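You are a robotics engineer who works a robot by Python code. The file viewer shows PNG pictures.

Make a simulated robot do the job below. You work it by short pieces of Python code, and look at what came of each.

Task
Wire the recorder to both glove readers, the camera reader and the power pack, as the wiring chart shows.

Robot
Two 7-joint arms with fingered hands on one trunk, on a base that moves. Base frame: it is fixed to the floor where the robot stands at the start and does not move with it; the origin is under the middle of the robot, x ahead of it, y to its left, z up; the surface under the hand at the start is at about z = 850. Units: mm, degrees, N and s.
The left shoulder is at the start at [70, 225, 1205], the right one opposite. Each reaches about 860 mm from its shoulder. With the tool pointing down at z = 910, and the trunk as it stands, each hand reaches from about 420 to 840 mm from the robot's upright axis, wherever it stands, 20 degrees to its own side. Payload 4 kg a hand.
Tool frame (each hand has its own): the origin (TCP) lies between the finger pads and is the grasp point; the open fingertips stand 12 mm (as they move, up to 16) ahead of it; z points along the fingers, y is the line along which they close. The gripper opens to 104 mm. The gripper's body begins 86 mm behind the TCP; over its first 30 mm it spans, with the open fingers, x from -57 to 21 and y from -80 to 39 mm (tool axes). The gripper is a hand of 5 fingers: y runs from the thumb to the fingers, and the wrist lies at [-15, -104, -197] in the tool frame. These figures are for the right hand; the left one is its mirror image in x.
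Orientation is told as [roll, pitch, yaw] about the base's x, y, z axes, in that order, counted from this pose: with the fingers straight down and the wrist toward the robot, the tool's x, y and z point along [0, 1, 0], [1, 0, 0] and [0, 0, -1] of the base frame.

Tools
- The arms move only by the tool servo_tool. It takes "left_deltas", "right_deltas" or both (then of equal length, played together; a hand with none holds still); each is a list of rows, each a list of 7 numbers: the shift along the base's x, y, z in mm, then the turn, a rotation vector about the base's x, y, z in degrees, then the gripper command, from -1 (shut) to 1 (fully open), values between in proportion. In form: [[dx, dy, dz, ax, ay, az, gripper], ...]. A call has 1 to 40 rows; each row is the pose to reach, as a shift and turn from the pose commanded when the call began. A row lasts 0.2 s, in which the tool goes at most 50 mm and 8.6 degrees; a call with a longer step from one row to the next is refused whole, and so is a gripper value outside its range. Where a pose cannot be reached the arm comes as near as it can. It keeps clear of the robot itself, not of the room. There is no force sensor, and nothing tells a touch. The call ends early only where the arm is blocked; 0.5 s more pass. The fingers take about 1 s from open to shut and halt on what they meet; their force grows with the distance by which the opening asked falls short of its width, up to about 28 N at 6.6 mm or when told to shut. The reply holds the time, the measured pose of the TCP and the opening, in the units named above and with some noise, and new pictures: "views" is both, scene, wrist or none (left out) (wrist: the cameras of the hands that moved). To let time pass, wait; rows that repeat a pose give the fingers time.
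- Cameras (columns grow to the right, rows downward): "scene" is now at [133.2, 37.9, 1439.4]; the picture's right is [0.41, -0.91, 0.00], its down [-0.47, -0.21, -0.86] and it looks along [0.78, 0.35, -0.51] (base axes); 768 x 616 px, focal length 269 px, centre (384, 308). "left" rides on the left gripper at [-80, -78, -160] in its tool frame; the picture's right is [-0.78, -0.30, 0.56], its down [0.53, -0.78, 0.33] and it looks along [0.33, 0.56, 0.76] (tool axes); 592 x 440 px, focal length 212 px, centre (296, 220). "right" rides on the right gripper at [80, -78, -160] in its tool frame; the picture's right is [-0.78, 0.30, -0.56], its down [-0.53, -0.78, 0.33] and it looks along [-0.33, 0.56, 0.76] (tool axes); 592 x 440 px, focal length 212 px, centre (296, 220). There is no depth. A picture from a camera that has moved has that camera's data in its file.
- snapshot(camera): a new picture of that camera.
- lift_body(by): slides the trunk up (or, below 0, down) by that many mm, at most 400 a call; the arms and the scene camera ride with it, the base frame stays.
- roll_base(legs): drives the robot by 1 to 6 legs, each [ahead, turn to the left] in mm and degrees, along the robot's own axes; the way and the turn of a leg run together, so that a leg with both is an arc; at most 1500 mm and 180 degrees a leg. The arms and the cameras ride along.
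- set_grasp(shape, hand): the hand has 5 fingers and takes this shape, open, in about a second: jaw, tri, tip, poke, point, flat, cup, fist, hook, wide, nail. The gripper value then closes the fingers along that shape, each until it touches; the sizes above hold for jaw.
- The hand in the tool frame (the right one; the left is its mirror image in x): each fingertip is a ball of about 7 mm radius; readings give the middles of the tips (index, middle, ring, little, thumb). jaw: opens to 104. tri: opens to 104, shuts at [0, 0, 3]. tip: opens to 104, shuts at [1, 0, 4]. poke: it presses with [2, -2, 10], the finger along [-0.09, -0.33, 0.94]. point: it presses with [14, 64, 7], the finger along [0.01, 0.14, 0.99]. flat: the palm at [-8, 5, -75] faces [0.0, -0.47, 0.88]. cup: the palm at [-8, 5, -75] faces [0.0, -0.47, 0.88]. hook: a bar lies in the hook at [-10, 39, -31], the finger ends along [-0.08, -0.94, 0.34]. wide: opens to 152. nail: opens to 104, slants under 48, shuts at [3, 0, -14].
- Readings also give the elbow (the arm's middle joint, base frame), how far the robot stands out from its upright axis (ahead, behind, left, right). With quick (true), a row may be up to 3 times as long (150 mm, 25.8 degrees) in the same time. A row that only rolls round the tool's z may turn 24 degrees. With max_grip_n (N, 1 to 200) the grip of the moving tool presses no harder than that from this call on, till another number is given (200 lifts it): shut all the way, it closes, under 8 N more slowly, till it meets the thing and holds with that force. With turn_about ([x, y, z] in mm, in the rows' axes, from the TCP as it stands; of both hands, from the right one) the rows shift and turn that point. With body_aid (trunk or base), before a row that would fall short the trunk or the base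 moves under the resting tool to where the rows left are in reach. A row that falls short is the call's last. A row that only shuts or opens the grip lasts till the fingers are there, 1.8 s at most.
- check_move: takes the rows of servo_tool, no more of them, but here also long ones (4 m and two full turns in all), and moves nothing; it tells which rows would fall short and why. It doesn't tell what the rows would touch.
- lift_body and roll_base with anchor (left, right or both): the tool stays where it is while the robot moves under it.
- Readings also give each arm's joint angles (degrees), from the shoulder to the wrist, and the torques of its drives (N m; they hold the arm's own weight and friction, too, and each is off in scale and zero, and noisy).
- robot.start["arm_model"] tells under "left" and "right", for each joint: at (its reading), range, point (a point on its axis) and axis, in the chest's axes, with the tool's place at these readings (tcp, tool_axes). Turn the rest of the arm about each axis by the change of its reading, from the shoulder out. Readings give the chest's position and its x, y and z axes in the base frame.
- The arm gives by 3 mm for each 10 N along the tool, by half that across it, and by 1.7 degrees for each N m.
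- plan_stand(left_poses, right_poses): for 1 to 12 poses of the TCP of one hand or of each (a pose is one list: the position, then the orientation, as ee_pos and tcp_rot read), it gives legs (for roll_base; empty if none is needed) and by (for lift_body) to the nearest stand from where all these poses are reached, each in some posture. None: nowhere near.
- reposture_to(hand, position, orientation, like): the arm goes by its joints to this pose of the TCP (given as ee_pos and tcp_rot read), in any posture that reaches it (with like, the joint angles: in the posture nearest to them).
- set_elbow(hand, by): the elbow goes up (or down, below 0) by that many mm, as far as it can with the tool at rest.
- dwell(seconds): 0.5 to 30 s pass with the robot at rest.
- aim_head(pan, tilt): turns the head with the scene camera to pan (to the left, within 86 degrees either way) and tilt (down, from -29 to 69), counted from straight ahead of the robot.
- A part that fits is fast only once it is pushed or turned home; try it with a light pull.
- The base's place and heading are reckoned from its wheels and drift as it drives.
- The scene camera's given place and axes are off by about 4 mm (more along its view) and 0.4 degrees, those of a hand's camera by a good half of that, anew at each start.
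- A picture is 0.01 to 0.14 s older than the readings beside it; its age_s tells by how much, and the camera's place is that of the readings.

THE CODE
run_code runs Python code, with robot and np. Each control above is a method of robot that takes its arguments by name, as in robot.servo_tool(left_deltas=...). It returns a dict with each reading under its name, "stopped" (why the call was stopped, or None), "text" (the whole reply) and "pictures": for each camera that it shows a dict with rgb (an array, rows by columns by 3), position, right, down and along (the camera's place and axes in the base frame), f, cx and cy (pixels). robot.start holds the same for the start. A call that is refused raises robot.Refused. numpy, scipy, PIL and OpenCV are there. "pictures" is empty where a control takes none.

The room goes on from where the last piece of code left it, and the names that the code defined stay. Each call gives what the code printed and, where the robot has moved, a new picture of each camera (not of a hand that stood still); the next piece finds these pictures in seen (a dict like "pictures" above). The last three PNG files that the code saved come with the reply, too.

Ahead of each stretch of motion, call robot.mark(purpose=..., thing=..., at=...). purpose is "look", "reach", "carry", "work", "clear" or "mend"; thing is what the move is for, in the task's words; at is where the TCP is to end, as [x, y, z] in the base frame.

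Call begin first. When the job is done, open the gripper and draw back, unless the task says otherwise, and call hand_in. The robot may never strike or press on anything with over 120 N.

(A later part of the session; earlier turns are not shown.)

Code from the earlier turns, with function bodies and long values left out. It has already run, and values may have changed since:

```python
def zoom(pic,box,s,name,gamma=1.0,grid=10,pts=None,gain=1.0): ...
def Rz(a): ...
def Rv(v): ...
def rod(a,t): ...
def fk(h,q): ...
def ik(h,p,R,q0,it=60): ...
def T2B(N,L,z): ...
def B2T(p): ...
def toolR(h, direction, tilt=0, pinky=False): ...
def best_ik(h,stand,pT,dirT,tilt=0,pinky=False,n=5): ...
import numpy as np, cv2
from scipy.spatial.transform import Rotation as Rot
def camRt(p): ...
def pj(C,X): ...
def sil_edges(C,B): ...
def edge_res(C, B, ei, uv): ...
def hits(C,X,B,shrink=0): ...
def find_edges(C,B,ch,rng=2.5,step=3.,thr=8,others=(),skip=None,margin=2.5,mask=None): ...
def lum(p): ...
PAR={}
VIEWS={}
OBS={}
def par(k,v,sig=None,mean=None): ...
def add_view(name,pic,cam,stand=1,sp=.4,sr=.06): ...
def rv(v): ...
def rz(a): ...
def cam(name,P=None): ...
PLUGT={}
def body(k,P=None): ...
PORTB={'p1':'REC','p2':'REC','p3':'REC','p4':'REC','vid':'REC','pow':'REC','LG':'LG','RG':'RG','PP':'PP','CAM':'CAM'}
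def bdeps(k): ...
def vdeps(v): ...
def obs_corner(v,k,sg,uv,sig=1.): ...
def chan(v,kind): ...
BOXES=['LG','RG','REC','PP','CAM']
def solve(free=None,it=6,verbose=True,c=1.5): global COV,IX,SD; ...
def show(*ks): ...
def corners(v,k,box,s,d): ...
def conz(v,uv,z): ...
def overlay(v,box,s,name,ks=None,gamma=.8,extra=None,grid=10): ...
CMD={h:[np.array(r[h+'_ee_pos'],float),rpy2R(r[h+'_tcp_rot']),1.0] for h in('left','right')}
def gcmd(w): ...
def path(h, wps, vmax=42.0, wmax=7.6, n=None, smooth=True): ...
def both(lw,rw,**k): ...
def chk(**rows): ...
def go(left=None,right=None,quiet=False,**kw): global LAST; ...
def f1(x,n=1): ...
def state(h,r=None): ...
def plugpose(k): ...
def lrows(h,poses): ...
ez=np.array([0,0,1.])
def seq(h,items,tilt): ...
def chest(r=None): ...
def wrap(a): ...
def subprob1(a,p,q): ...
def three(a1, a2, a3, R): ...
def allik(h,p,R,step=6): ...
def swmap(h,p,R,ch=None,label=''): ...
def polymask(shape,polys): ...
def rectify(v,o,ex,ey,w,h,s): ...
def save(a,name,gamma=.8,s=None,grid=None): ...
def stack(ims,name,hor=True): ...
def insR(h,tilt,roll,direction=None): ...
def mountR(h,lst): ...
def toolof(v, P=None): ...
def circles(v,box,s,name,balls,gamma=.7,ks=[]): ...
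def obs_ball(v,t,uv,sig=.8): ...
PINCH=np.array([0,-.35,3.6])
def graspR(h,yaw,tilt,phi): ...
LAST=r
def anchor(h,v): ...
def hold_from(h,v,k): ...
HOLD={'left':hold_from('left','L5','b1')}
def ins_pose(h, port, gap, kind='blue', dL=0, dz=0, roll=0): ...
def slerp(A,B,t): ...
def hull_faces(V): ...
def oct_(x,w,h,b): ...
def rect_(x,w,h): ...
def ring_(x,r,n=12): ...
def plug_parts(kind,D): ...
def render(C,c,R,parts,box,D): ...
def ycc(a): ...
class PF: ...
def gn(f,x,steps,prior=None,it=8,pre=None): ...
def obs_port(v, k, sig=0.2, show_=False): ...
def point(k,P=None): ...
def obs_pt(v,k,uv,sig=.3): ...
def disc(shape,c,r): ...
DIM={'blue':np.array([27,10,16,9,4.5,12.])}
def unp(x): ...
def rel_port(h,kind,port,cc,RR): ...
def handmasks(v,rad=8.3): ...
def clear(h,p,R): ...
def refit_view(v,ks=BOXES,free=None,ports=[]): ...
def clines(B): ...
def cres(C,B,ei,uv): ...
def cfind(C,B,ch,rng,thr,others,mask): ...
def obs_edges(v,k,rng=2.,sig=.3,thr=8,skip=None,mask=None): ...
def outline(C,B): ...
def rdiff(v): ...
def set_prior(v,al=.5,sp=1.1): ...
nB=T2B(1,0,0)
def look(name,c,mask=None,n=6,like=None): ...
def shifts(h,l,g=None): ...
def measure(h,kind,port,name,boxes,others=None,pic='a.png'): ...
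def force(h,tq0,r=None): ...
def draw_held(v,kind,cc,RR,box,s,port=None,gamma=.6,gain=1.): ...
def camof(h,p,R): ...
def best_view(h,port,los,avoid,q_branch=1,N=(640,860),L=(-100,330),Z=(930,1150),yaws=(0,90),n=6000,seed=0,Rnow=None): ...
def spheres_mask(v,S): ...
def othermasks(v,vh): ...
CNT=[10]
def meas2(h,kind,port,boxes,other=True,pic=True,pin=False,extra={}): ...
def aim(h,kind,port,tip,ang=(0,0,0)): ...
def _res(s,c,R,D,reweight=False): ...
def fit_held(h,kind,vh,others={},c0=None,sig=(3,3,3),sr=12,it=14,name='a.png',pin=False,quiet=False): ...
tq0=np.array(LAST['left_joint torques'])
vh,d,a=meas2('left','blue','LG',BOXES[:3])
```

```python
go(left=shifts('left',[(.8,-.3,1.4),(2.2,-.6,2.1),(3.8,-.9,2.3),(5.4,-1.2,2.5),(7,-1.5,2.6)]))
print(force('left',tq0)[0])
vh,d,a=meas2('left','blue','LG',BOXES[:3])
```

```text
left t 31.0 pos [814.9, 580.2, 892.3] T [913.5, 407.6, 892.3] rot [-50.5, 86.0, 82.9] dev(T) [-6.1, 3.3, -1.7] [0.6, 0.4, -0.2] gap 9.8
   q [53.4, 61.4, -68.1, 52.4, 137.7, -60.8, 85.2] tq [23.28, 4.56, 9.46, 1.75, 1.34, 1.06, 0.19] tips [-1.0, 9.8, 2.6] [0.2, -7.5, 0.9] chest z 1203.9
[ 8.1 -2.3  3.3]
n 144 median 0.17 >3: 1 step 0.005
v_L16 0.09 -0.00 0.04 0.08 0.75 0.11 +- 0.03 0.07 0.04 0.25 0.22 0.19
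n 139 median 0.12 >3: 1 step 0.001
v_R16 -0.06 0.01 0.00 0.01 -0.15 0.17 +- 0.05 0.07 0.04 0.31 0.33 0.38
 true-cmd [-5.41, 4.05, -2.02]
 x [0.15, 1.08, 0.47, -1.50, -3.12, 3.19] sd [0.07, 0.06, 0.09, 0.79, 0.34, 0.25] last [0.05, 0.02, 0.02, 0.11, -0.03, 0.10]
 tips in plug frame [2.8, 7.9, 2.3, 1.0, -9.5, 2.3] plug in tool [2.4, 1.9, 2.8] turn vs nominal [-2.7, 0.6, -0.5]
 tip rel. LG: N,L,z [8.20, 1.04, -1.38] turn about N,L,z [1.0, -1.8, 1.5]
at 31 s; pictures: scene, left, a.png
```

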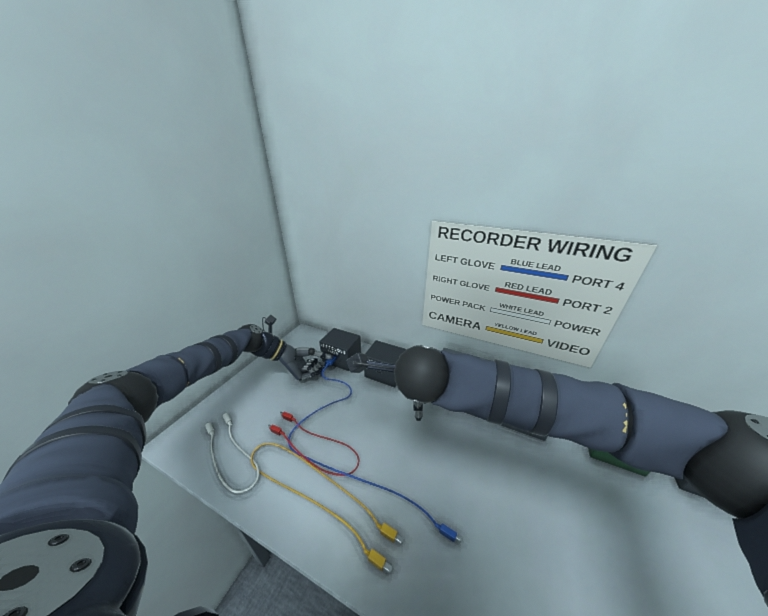

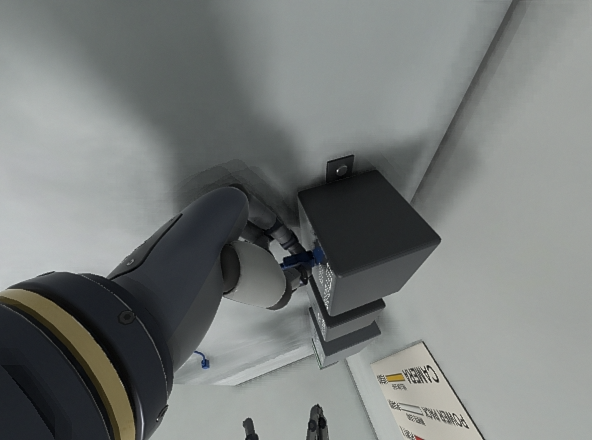

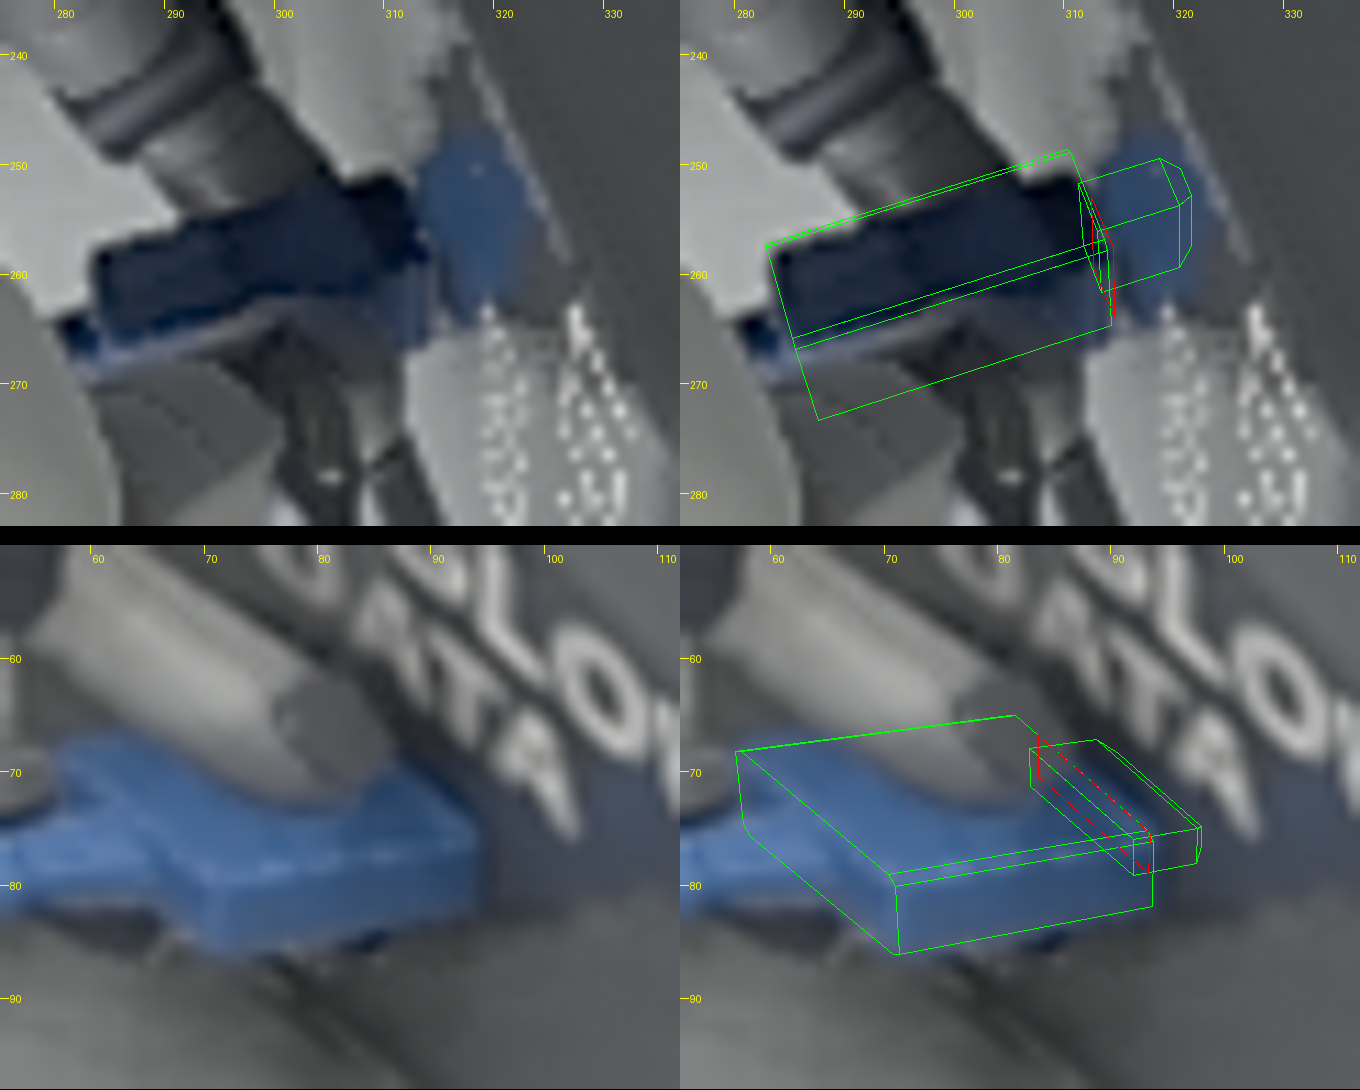

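```python
Hpre=HOLD['left']
go(left=shifts('left',[(1.3,-.3,-.2),(2.6,-.7,-.3),(4,-1.1,-.3)]))
print(force('left',tq0)[0])
look('L17','left');refit_view('L17',BOXES[:3]);look('R17','right');refit_view('R17',BOXES[:3])
def seated(kind,port,h='left',depth=None):
    Rb=body(PORTB[port])[1];D=DIM[kind];Rw=Rb@Rv([(-90 if h=='left' else 90)*(kind!='white'),0,0])
    return point(port)+Rb[:,0]*((D[3] if depth is None else depth)-D[3]-D[0]/2),Rw
def fit_depth(kind,port,views,h='left',x0=0):
    c,Rw=seated(kind,port,h);D=DIM[kind].copy();D[3]=1.6
    pfs=[PF(v,kind,c+Rw[:,0]*x0,Rw,D,*m,pad=7) for v,m in views.items()]
    for q in pfs:
        # only the rear two thirds: the glossy face mirrors the front
        H_,W_=q.m.shape;yy,xx=np.mgrid[:H_,:W_];a,b=pj(q.C,np.array([c+Rw[:,0]*4,c-Rw[:,0]*13]))[0]
        keep=((xx+.5+q.box[0]-a[0])*(b-a)[0]+(yy+.5+q.box[1]-a[1])*(b-a)[1])>0;q.m&=keep;q.ml&=keep;q.cs=4
    un=lambda x:(c+Rw@x[:3],Rw@rv(x[3:]),D)
    def prior(x):
        cc,RR,_=un(x);t=Rw.T@(cc+RR[:,0]*(D[0]/2+3)-c);return np.r_[t[1:]/.3,x[3:]/[1.5,3,3]]
    x,sd,dx=gn(lambda x,rw:np.concatenate([q.res(*un(x),rw) for q in pfs]),[x0,0,0,0,0,0],[.3,.3,.4,2,2,1.2],prior,8)
    print(f' {port}: body front from the face {x[0]:.2f} +-{sd[0]:.2f}',f1(x[1:],1));return un(x)[:2]
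print(f1(B2T(toolof('L17')[0]-toolof('L16')[0]),2))
o=[]
for a_,b_ in(('L16','R16'),('L17','R17')):
    cc,RR=fit_depth('blue','LG',{a_:handmasks(a_),b_:othermasks(b_,a_)});o.append(draw_held(b_,'blue',cc,RR,(48,50,110,100),11,'LG'))
stack(o,'a.png');stack([zoom(VIEWS[v]['pic'],(275,235,337,285),11,None,.6) for v in('L16','L17')],'b.png')
```

```text
left t 32.0 pos [815.6, 580.7, 893.5] T [914.3, 407.9, 893.5] rot [-49.3, 86.2, 84.1] dev(T) [-9.3, 4.7, -0.2] [0.4, 0.5, -0.1] gap 9.8
   q [53.7, 60.8, -68.1, 51.4, 137.4, -61.4, 85.1] tq [24.12, 2.48, 9.92, 1.42, 1.48, 1.83, 0.43] tips [-1.0, 9.8, 2.6] [-0.3, -9.0, 0.2] chest z 1204.5
[13.3 -2.9  1.4]
n 145 median 0.17 >3: 1 step 0.006
v_L17 0.06 -0.03 0.01 -0.83 0.81 1.15 +- 0.03 0.07 0.04 0.25 0.22 0.19
n 152 median 0.15 >3: 1 step 0.0
v_R17 -0.03 0.03 -0.00 -0.88 -0.85 0.23 +- 0.05 0.06 0.03 0.32 0.32 0.37
[0.69, 0.23, -0.06]
 LG: body front from the face -0.75 +-0.10 [1.1, -0.2, 1.5, -0.5, -2.7]
 LG: body front from the face -0.76 +-0.10 [1.2, 0.1, 0.5, 0.6, -2.7]
at 32 s; pictures: scene, a.png, b.png
```

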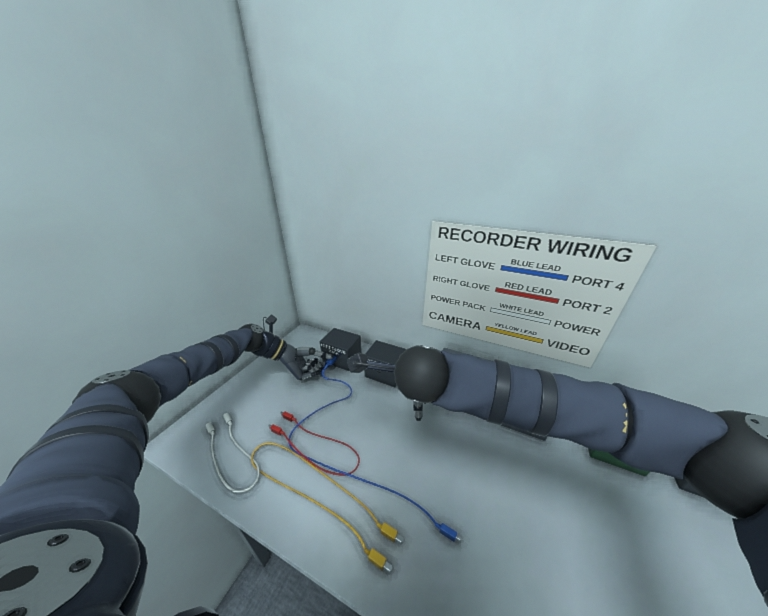

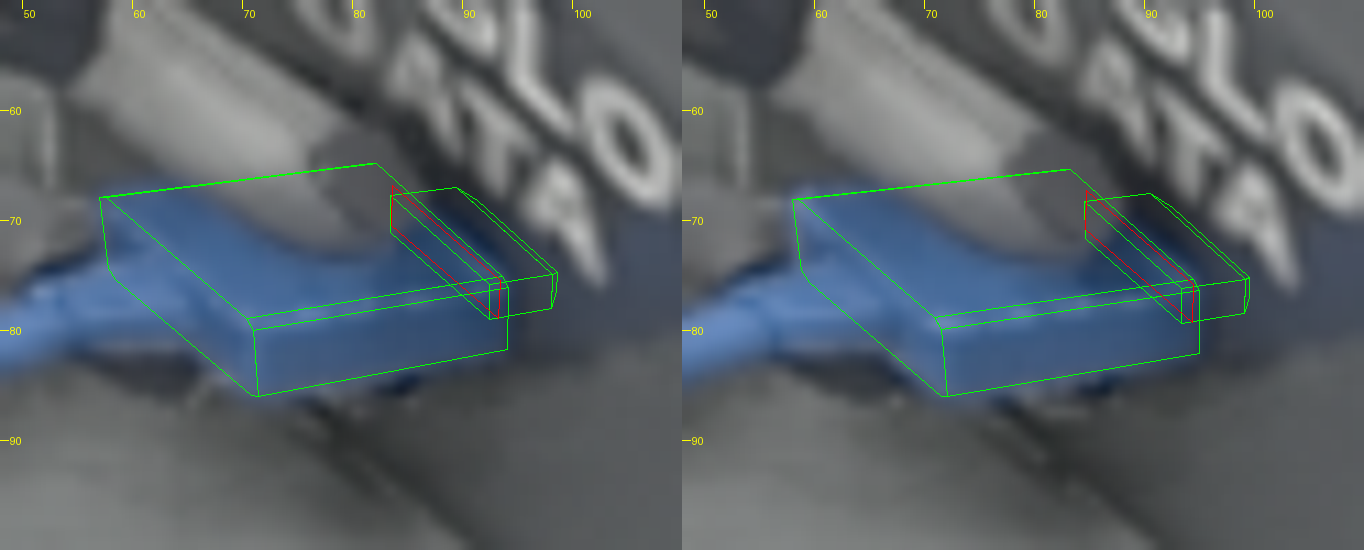

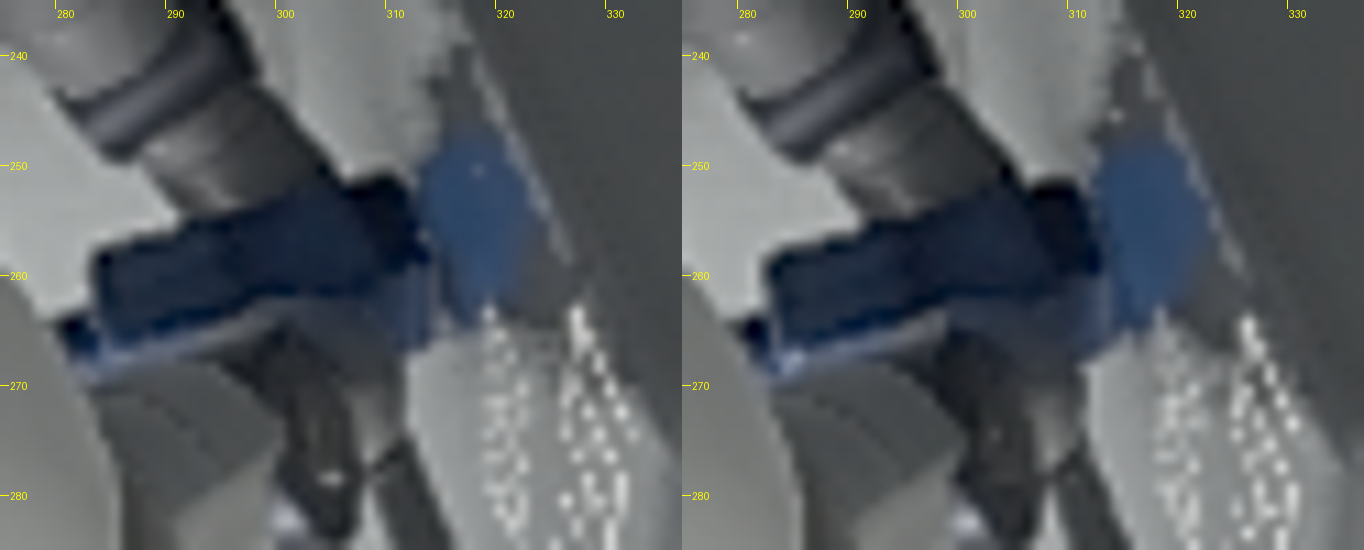

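```python
print(f1(B2T(toolof('L17')[0]-CMD['left'][0]),2))
pn=toolof('L13')[0]+T2B(10.6,0,-1.4)
d=B2T(pn-CMD['left'][0]);print(d)
robot.mark(purpose='work',thing='light pull on the blue plug',at=(pn-3*nB).tolist())
go(left=shifts('left',[d*.4,d*.8,d+[-1.2,.4,0],d+[-3,1,0]]))
print(force('left',tq0)[0])
look('L18','left');refit_view('L18',BOXES[:3]);look('R18','right');refit_view('R18',BOXES[:3])
print('true-cmd',f1(B2T(toolof('L18')[0]-CMD['left'][0]),2))
cc,RR=fit_depth('blue','LG',{'L18':handmasks('L18'),'R18':othermasks('R18','L18')})
stack([draw_held('R18','blue',cc,RR,(48,50,110,100),11,'LG'),zoom(VIEWS['L18']['pic'],(275,235,337,285),11,None,.6)],'a.png')
```

```text
[-8.72, 5.38, -1.78]
[-11.4   4.5  -2.6]
left t 33.2 pos [813.0, 580.7, 891.7] T [911.8, 408.4, 891.7] rot [-57.7, 86.1, 75.6] dev(T) [2.5, -0.3, 0.6] [0.3, -0.0, -0.3] gap 9.8
   q [52.1, 62.4, -67.2, 53.8, 138.4, -60.2, 84.6] tq [13.89, 7.5, 4.91, 0.31, 0.16, -0.6, -0.1] tips [-1.0, 9.8, 2.6] [-0.7, -10.4, 1.4] chest z 1204.0
[-3.4 -0.2 -0.4]
n 148 median 0.14 >3: 0 step 0.0
v_L18 0.01 -0.02 0.01 -0.56 0.20 0.21 +- 0.03 0.07 0.04 0.26 0.22 0.19
n 143 median 0.16 >3: 0 step 0.0
v_R18 -0.02 0.00 -0.09 -0.39 -0.01 0.67 +- 0.05 0.06 0.03 0.32 0.34 0.37
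true-cmd [3.13, -0.44, 0.31]
 LG: body front from the face -0.71 +-0.10 [1.0, -0.1, 1.6, 0.1, -2.5]
at 33 s; pictures: scene, right, left, a.png
```

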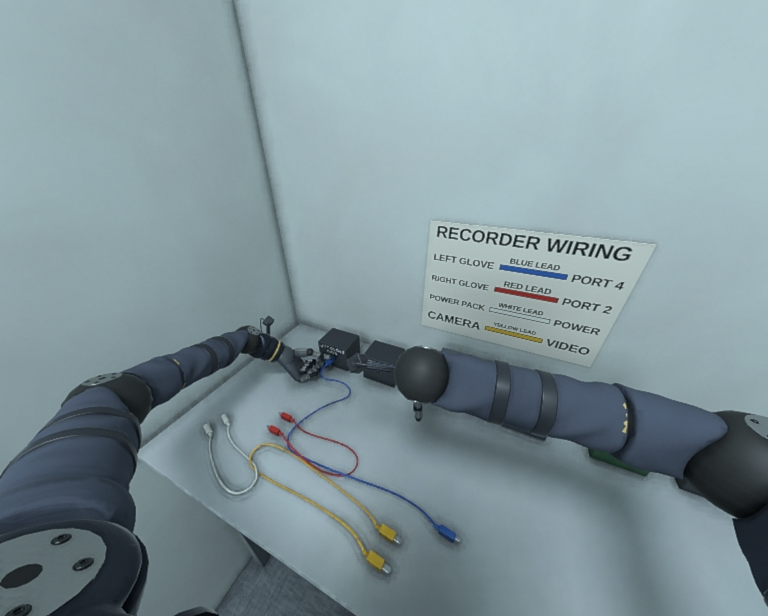

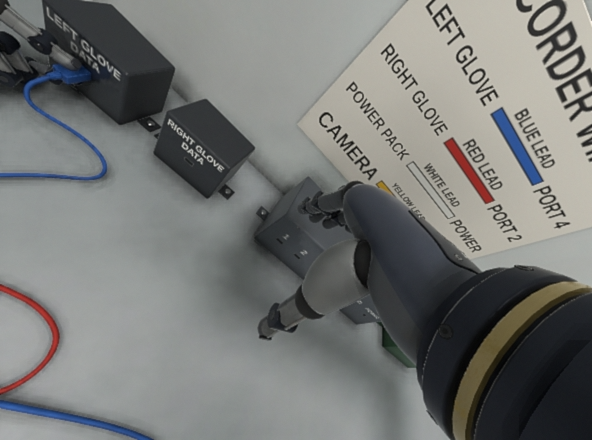

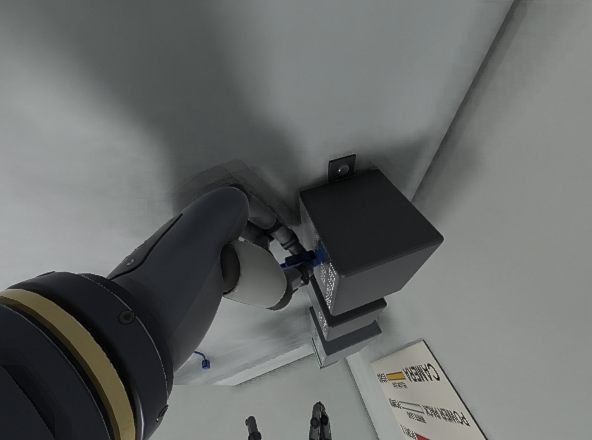

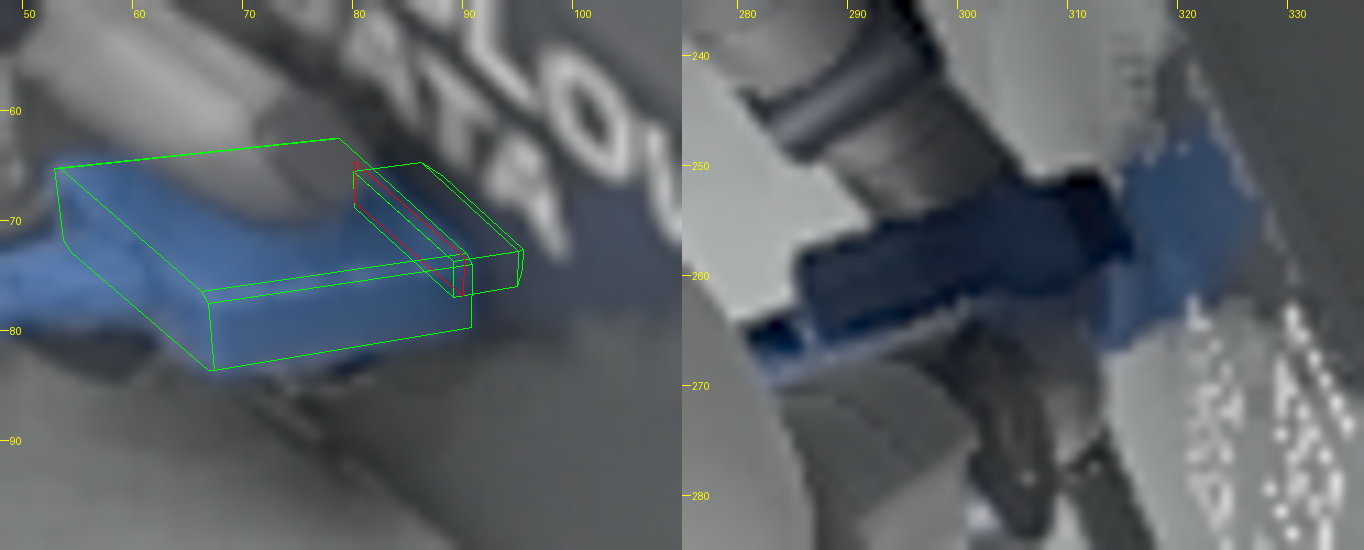

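```python
def release_rows(h,relax):
    # ease the pull off, open a little and slide the fingers off sideways
    p0,R,_=CMD[h];d=T2B(*relax);out=-R[:,2].copy();out[2]=0;out/=np.linalg.norm(out);g=gcmd(20)
    rows=[np.r_[d,0,0,0,-1],np.r_[d,0,0,0,g],np.r_[d+1.5*ez,0,0,0,g],np.r_[d+1.5*ez+7*out,0,0,0,g],np.r_[d+2*ez+17*out,0,0,0,g],np.r_[d+8*ez+28*out,0,0,0,g]]
    return np.array(rows)
robot.mark(purpose='clear',thing='blue plug in the left glove reader',at=(CMD['left'][0]-28*CMD['left'][1][:,2]+8*ez).tolist())
go(left=release_rows('left',(3.3,-.5,.3)))
look('R19','right');refit_view('R19',BOXES[:3])
cc,RR=fit_depth('blue','LG',{'R19':(None,None)})
stack([draw_held('R19','blue',cc,RR,(28,40,110,100),9,'LG'),zoom(VIEWS['R19']['pic'],(28,40,110,100),9,None,.6)],'a.png')
PHI=3.;PH=8.5
def grasp_pose(h,k,tilt=30,along=0,ph=None):
    c,y=plugpose(k);R=graspR(h,y,tilt,PHI);d=Rz(y)[:,0]
    return np.r_[c[:2],PAR['table'][0]+(ph or PH)]+d*along-R@PINCH,R
pg,Rg=grasp_pose('left','b2')
p0,Ra,_=CMD['left']
lw=[(p0+T2B(-45,-5,55),slerp(Ra,Rg,.06),gcmd(22)),(T2B(735,150,965),slerp(Ra,Rg,.7),None),(pg+40*ez,Rg,gcmd(22))]
pv=T2B(825,-345,1000)
rl=path('left',lw,vmax=38,wmax=7.3);rr=path('right',[(pv,None,None)],vmax=38);rr=np.vstack([rr]+[rr[-1:]]*(len(rl)-len(rr)))
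print(len(rl));r=chk(left=rl,right=rr)
```

```text
left t 35.5 pos [794.1, 601.1, 900.1] T [897.3, 432.2, 900.1] rot [-56.3, 86.1, 77.2] dev(T) [-0.3, 0.3, 0.7] [0.3, 0.1, -0.1] gap 21.2
   q [51.6, 64.3, -66.0, 52.4, 139.0, -63.4, 83.1] tq [15.19, 7.59, 6.04, 0.35, 0.39, -0.03, 0.04] tips [0.7, 16.9, 4.2] [-0.5, -17.8, 2.5] chest z 1203.8
n 152 median 0.13 >3: 0 step 0.0
v_R19 -0.03 0.03 0.01 -1.57 -0.35 1.31 +- 0.05 0.06 0.03 0.32 0.34 0.37
 LG: body front from the face -0.79 +-0.31 [0.7, -0.1, 2.2, -0.4, -2.6]
20
every row is in reach
left fingertips at the last pose, as now bent (base frame): [[667.0, 125.0, 900.0], [640.0, 156.0, 940.0], [636.0, 173.0, 937.0], [634.0, 186.0, 938.0], [632.0, 122.0, 899.0]]
right fingertips at the last pose, as now bent (base frame): [[929.0, -149.0, 1007.0], [936.0, -164.0, 1007.0], [942.0, -180.0, 1012.0], [942.0, -195.0, 1031.0], [824.0, -196.0, 988.0]]
at 35 s; pictures: scene, left, a.png
```

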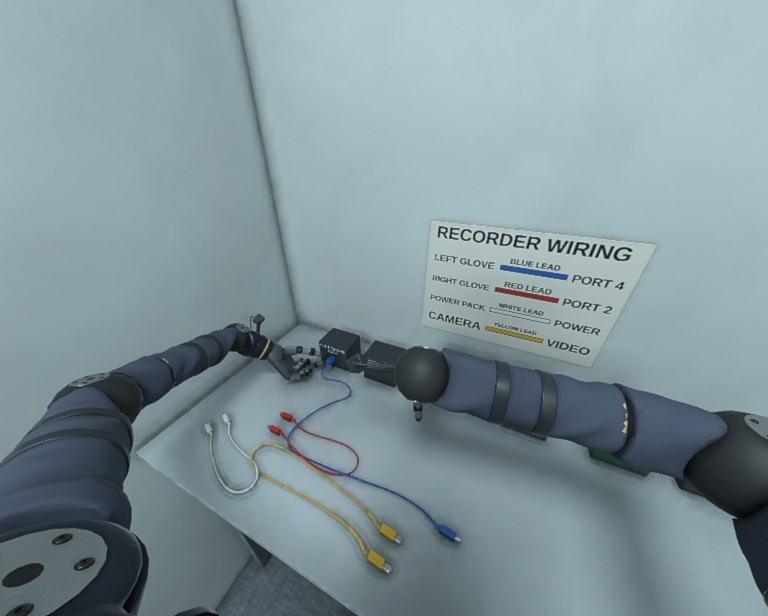

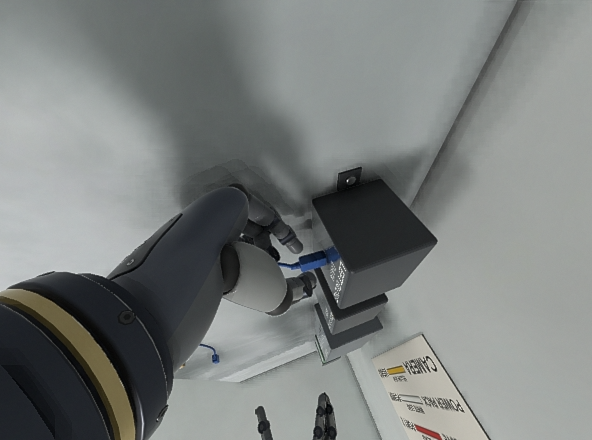

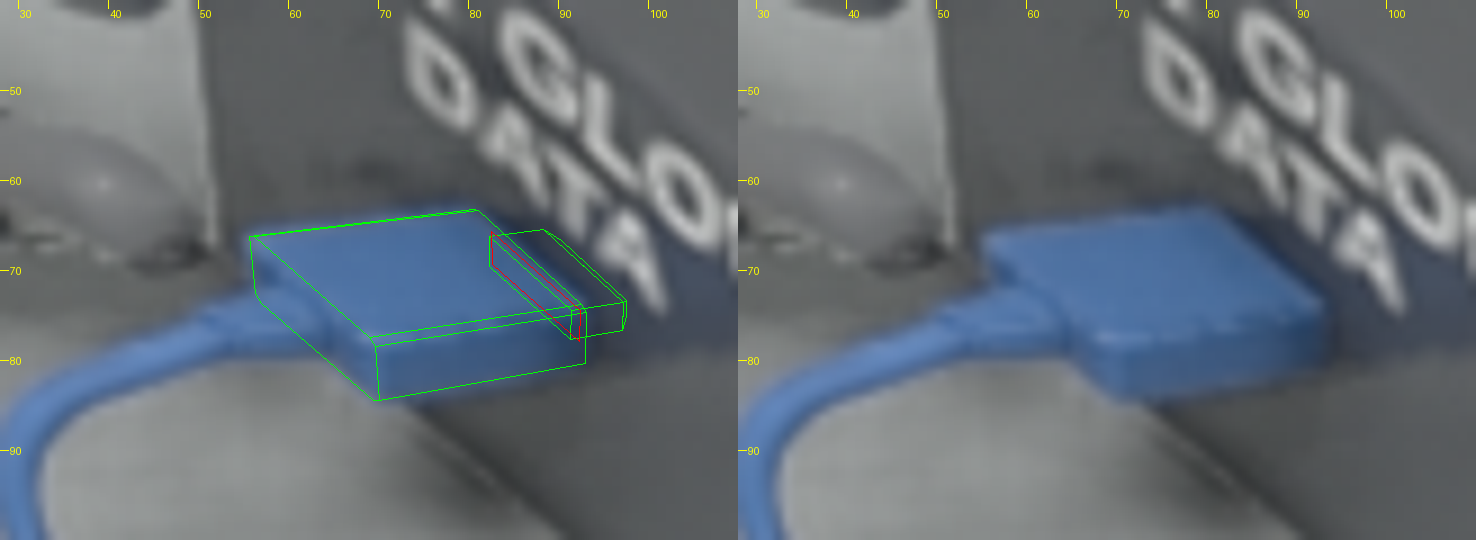

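```python
robot.mark(purpose='reach',thing='blue lead, second plug',at=pg.tolist())
go(left=rl,right=rr);print(B2T(LAST['left_elbow']))
def new_plug_obs(k):
    for key in [q for q in OBS if q[1]=='e' and q[2]==k]: del OBS[key]
def locate(h,k,others=(),boxes=BOXES,pic=True,rng=None):
    CNT[0]+=1;v=h[0].upper()+str(CNT[0]);look(v,h);refit_view(v,boxes)
    print(' true-cmd',f1(B2T(toolof(v)[0]-CMD[h][0]),2))
    return v
def fit_lying(k,views,it=10):
    kind=PLUGT[k];D=DIM[kind];z0=PAR['table'][0];x0=PAR['p_'+k].copy()
    un=lambda x:(np.array([x[0],x[1],z0+D[2]/2]),rz(x[2]),D)
    pfs=[PF(v,kind,*un(x0),*m,pad=8) for v,m in views.items()]
    def pre(x,i):
        for q in pfs:
            q.cs=8 if i<4 else 3
            if i in(2,4,6): q.setup(*un(x))
    x,sd,dx=gn(lambda x,rw:np.concatenate([q.res(*un(x),rw) for q in pfs]),x0,[.3,.3,1.2],None,it,pre)
    print(k,'T',f1(B2T(un(x)[0]),2),'yaw',round(x[2],1),'moved',f1(x-x0,2),'sd',f1(sd,2));PAR['p_'+k][:]=x;return un(x)[:2]
new_plug_obs('b1')
v=locate('left','b2')
cc,RR=fit_lying('b2',{v:handmasks(v)})
u=pj(cam(v),cc)[0].astype(int);draw_held(v,'blue',cc,RR,(u[0]-40,u[1]-35,u[0]+40,u[1]+30),9).save('a.png')
```

```text
left t 40.0 pos [650.9, 124.8, 903.5] T [662.7, -6.4, 903.5] rot [-30.1, -3.3, 5.4] dev(T) [0.4, -1.4, 1.9] [-0.1, -0.3, -0.2] gap 22.7
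   q [44.3, 46.6, -81.5, 141.2, 11.0, -67.1, 98.4] tq [11.56, 2.02, 4.86, 3.22, -0.6, 0.3, 0.11] tips [1.1, 17.9, 3.8] [-0.3, -18.8, 2.6] chest z 1204.9
right t 40.0 pos [875.8, -176.1, 1002.1] T [823.7, -345.8, 1002.1] rot [-3.2, -9.9, 21.1] dev(T) [-1.3, -0.8, 2.1] [-0.2, 0.1, 0.1] gap 103.7
   q [85.0, 80.3, -89.8, 123.7, -128.2, 51.9, -133.0] tq [9.78, 1.1, 7.24, 1.16, -0.45, -0.43, -0.05] tips [6.3, 57.6, 3.2] [-0.6, -58.8, 2.6] chest z 1204.9
[ 539.   425.1 1032.8]
n 281 median 0.11 >3: 0 step 0.0
v_L17 -0.03 -0.02 -0.02 -0.26 0.31 0.60 +- 0.02 0.06 0.03 0.25 0.35 0.42
 true-cmd [-0.70, -1.99, 2.41]
b2 T [662.23, -7.10, 857.84] yaw -84.8 moved [0.36, -0.26, -0.41] sd [0.13, 0.11, 0.42]
at 40 s; pictures: scene, right, left, a.png
```

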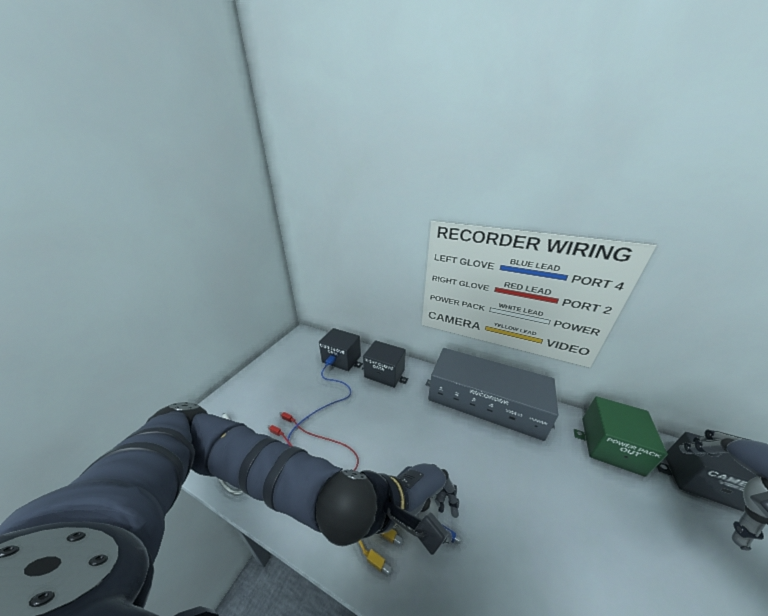

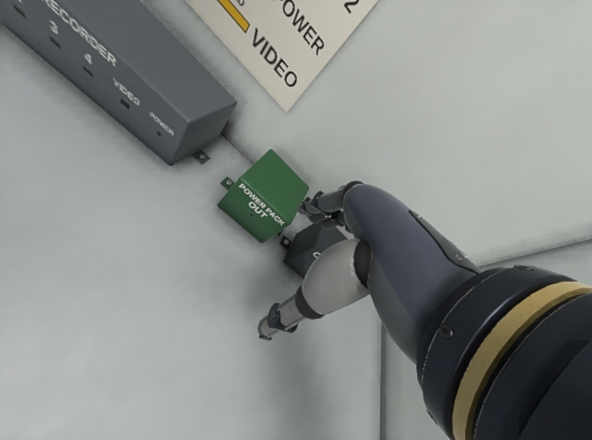

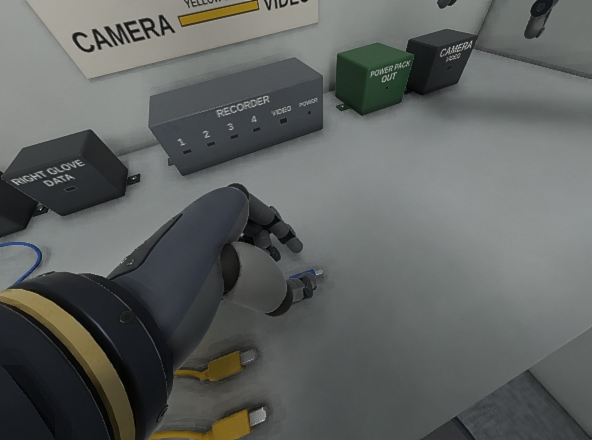

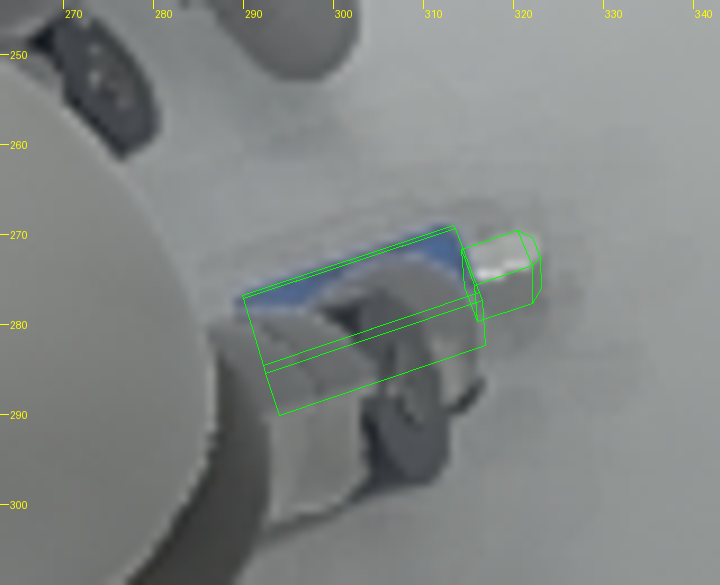

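```python
CNT[0]=20
anchor('left',v)
pg,Rg=grasp_pose('left','b2')
go(left=path('left',[(pg+.8*ez,Rg,gcmd(21))],vmax=14))
def pinch_err(h,k,v,tilt=30,**kw):
    pg,Rg=grasp_pose(h,k,tilt,**kw);p,R=toolof(v);c,Rp,_,_=body(k)
    e=Rp.T@(p+R@PINCH-(pg+Rg@PINCH));print(' pinch error along, across, up',f1(e,2),'turn',f1(Rp.T@Rot.from_matrix(R@Rg.T).as_rotvec(degrees=True)));return pg,Rg,e
v=locate('left','b2');cc,RR=fit_lying('b2',{v:handmasks(v)});pg,Rg,e=pinch_err('left','b2',v)
def show_lying(v,k,name='a.png'):
    c,Rp,_,_=body(k);c=np.r_[c[:2],PAR['table'][0]+DIM[PLUGT[k]][2]/2];u=pj(cam(v),c)[0].astype(int);b=(u[0]-38,u[1]-35,u[0]+38,u[1]+35)
    stack([draw_held(v,PLUGT[k],c,Rp,b,9),zoom(VIEWS[v]['pic'],b,9,None,.6)],name)
show_lying(v,'b2')
```

```text
anchor shift [-0.70, -1.99, 2.41] [-0.22, -0.33, -0.19]
left t 41.5 pos [650.1, 126.5, 863.8] T [662.3, -4.6, 863.8] rot [-29.8, -2.9, 5.3] dev(T) [-0.3, 0.8, 1.4] [0.2, 0.1, 0.1] gap 23.8
   q [39.5, 46.8, -83.1, 136.0, 5.4, -61.6, 98.2] tq [9.8, 3.36, 3.75, 2.28, -0.4, 0.24, -0.09] tips [1.1, 17.9, 3.8] [-1.1, -17.8, 1.8] chest z 1205.2
n 256 median 0.12 >3: 2 step 0.0
v_L21 -0.04 -0.02 0.04 0.24 0.82 1.30 +- 0.02 0.05 0.03 0.21 0.34 0.39
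 true-cmd [0.04, 0.90, 0.46]
b2 T [662.55, -6.89, 857.84] yaw -84.8 moved [0.27, 0.27, 0.02] sd [0.07, 0.06, 0.27]
 pinch error along, across, up [-0.66, -0.34, 1.26] turn [0.0, 0.1, 0.2]
at 41 s; pictures: scene, left, a.png
```

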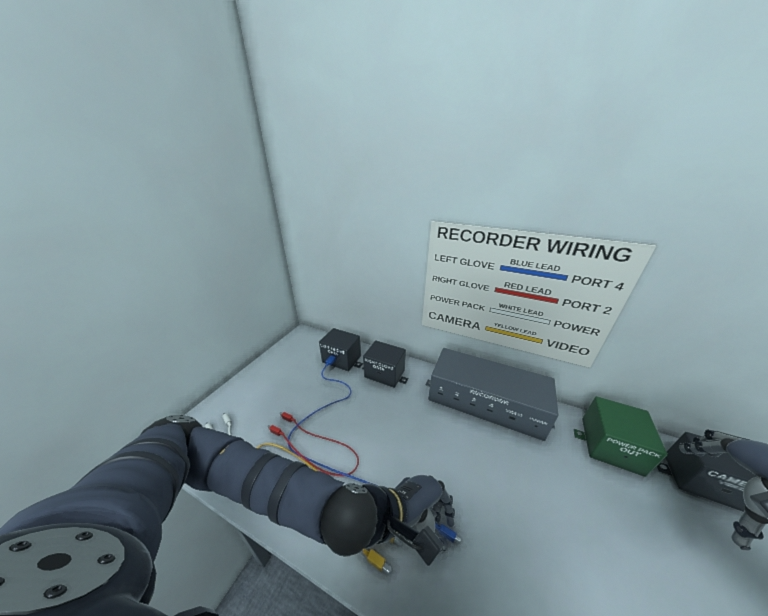

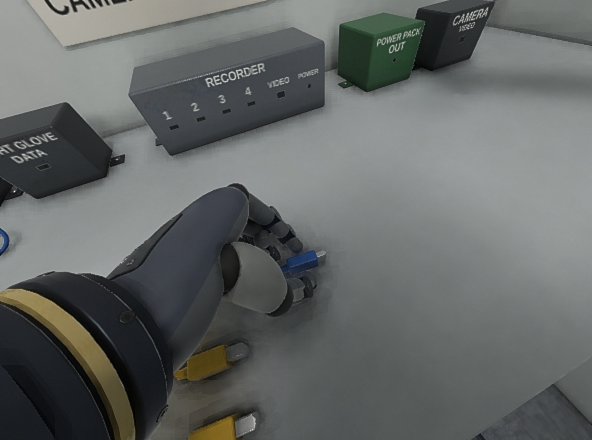

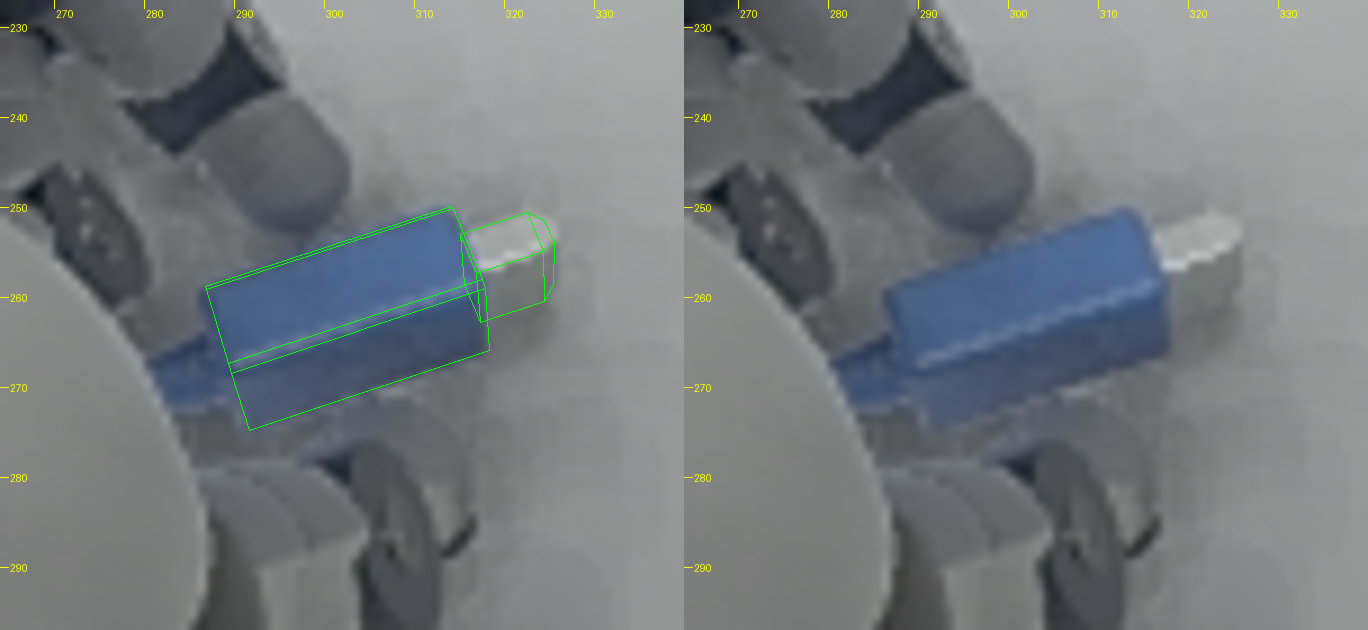

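```python
def close_on(h,k,v,tilt=30,w=18,**kw):
    anchor(h,v);pg,Rg=grasp_pose(h,k,tilt,**kw)
    row=path(h,[(pg,Rg,gcmd(w))])[-1];r2=row.copy();r2[6]=-1
    go(**{h:[row,r2]})
    v=locate(h,k);c,Rp,_,_=body(k);c=np.r_[c[:2],PAR['table'][0]+DIM[PLUGT[k]][2]/2];p,R=toolof(v)
    cc,RR,H=fit_held(h,PLUGT[k],v,c0=(R.T@(c-p),R.T@Rp),sig=(1.5,1.5,.7),name=None);HOLD[h]=H
    print(' plug moved',f1(Rp.T@(cc-c),2),f1(Rot.from_matrix(Rp.T@RR).as_rotvec(degrees=True)))
    u=pj(cam(v),cc)[0].astype(int);b=(u[0]-38,u[1]-35,u[0]+38,u[1]+35)
    stack([draw_held(v,PLUGT[k],cc,RR,b,9),zoom(VIEWS[v]['pic'],b,9,None,.6)],'a.png');return v
v=close_on('left','b2',v)
pi,Ri=aim('left','blue','p4',(-9,0,2));clear('left',pi,Ri)
p0,Ra,_=CMD['left']
wps=[(p0+T2B(5,0,35),slerp(Ra,Ri,.03),None),(T2B(770,-25,940),slerp(Ra,Ri,.6),None),(pi+T2B(-40,0,12),Ri,None),(pi,Ri,None)]
rows=path('left',wps,vmax=26,wmax=7.3);rows=np.vstack([rows,rows[-1:]]);print(len(rows));r=chk(left=rows)
```

```text
anchor shift [0.04, 0.90, 0.46] [0.14, -0.04, 0.23]
left t 42.6 pos [650.9, 126.0, 860.2] T [663.0, -5.2, 860.2] rot [-29.9, -2.9, 4.9] dev(T) [0.0, -0.1, -1.4] [0.1, 0.1, -0.3] gap 14.9
   q [39.5, 46.8, -83.1, 135.5, 5.8, -60.7, 97.9] tq [9.54, 3.47, 4.05, 2.62, -0.55, 0.13, -0.01] tips [-0.8, 9.1, 1.9] [-2.1, -9.8, 0.4] chest z 1205.2
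n 249 median 0.12 >3: 1 step 0.001
v_L22 -0.06 -0.05 0.06 -0.83 0.26 0.70 +- 0.02 0.05 0.03 0.20 0.34 0.38
 true-cmd [0.70, -0.45, -0.96]
 x [1.13, 0.14, 0.51, -0.44, 1.89, 0.85] sd [0.13, 0.31, 0.57, 1.05, 1.13, 0.72] last [-0.01, -0.01, -0.00, -0.09, 0.08, 0.06]
 tips in plug frame [-0.8, 9.9, 1.6, -0.8, -9.0, 2.4] plug in tool [-1.1, -0.9, 3.2] turn vs nominal [-3.4, 1.9, 0.9]
 plug moved [1.13, 0.14, 0.51] [-0.4, 1.9, 0.9]
 knuckles over table [5.6, 4.8, 9.2, 16.9, 6.6, 8.8, 11.5, 18.3, 26.0] camera [876.1, 134.3, 981.3]
23
every row is in reach
left fingertips at the last pose, as now bent (base frame): [[886.0, 139.0, 882.0], [840.0, 172.0, 897.0], [822.0, 168.0, 899.0], [811.0, 164.0, 899.0], [886.0, 139.0, 901.0]]
at 43 s; pictures: scene, left, a.png
```

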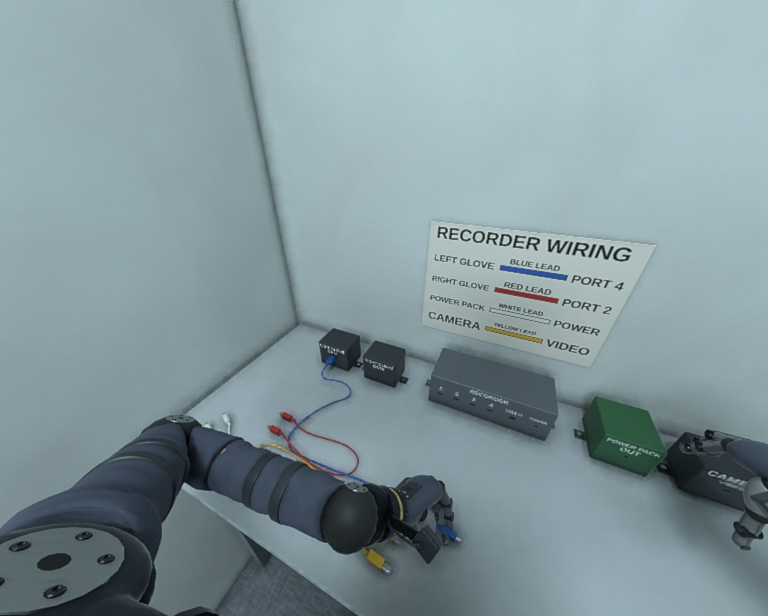

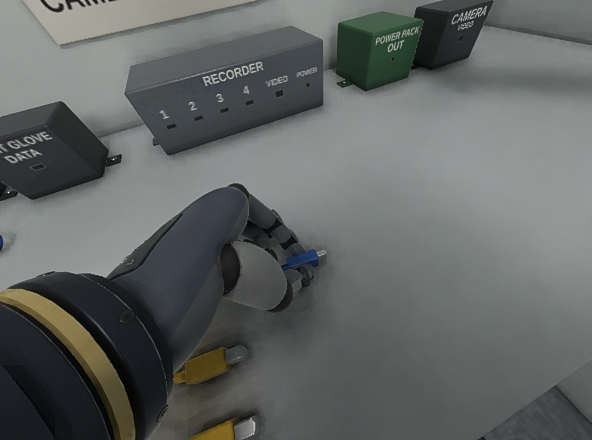

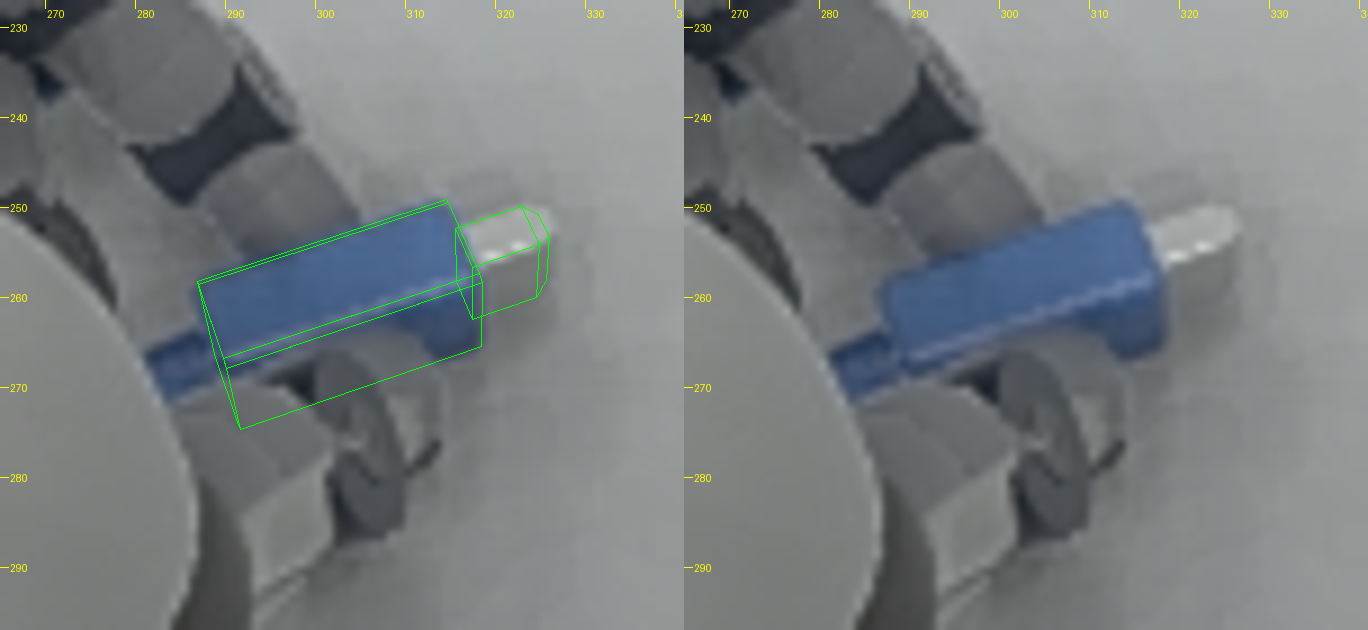

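```python
pi,Ri=aim('left','blue','p4',(-9,0,3.5))
wps=[(p0+T2B(5,0,35),slerp(Ra,Ri,.03),None),(T2B(770,-25,940),slerp(Ra,Ri,.6),None),(pi+T2B(-40,0,12),Ri,None),(pi,Ri,None)]
rows=path('left',wps,vmax=26,wmax=7.3)
robot.mark(purpose='carry',thing='blue lead to recorder port 4',at=pi.tolist())
go(left=rows);print(B2T(LAST['left_elbow']))
vh,d,a=meas2('left','blue','p4',['RG','REC','PP','CAM'])
```

```text
left t 47.4 pos [884.2, 140.1, 892.7] T [894.4, -37.5, 892.7] rot [-51.9, 86.8, 81.2] dev(T) [0.5, 1.3, -1.9] [-0.4, -0.2, -0.2] gap 12.9
   q [26.2, 16.7, -34.2, 95.6, 47.4, -59.8, 153.9] tq [15.24, 0.6, 3.21, 4.62, -0.02, 0.56, 0.12] tips [-1.4, 9.6, 2.9] [-0.6, -11.0, 2.1] chest z 1204.8
[523.8 286.5 927.3]
n 104 median 0.15 >3: 2 step 0.004
v_L23 0.08 -0.01 0.01 -0.88 0.26 -0.40 +- 0.03 0.06 0.04 0.26 0.16 0.25
n 94 median 0.2 >3: 1 step 0.002
v_R23 -0.01 0.03 0.00 -0.95 -1.20 -0.81 +- 0.06 0.06 0.06 0.44 0.40 0.43
 true-cmd [0.68, 0.20, -2.33]
 x [0.65, -0.05, -1.28, 1.36, -0.20, -3.78] sd [0.05, 0.06, 0.07, 0.68, 0.34, 0.23] last [-0.00, -0.02, 0.00, -0.09, -0.15, 0.04]
 tips in plug frame [-1.1, 10.5, 2.1, -1.2, -10.1, 1.6] plug in tool [-1.0, -1.0, 4.7] turn vs nominal [-2.1, 1.6, -2.9]
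 tip rel. p4: N,L,z [-7.73, -1.06, 2.78] turn about N,L,z [1.1, -4.0, 0.1]
at 48 s; pictures: scene, left, a.png
```

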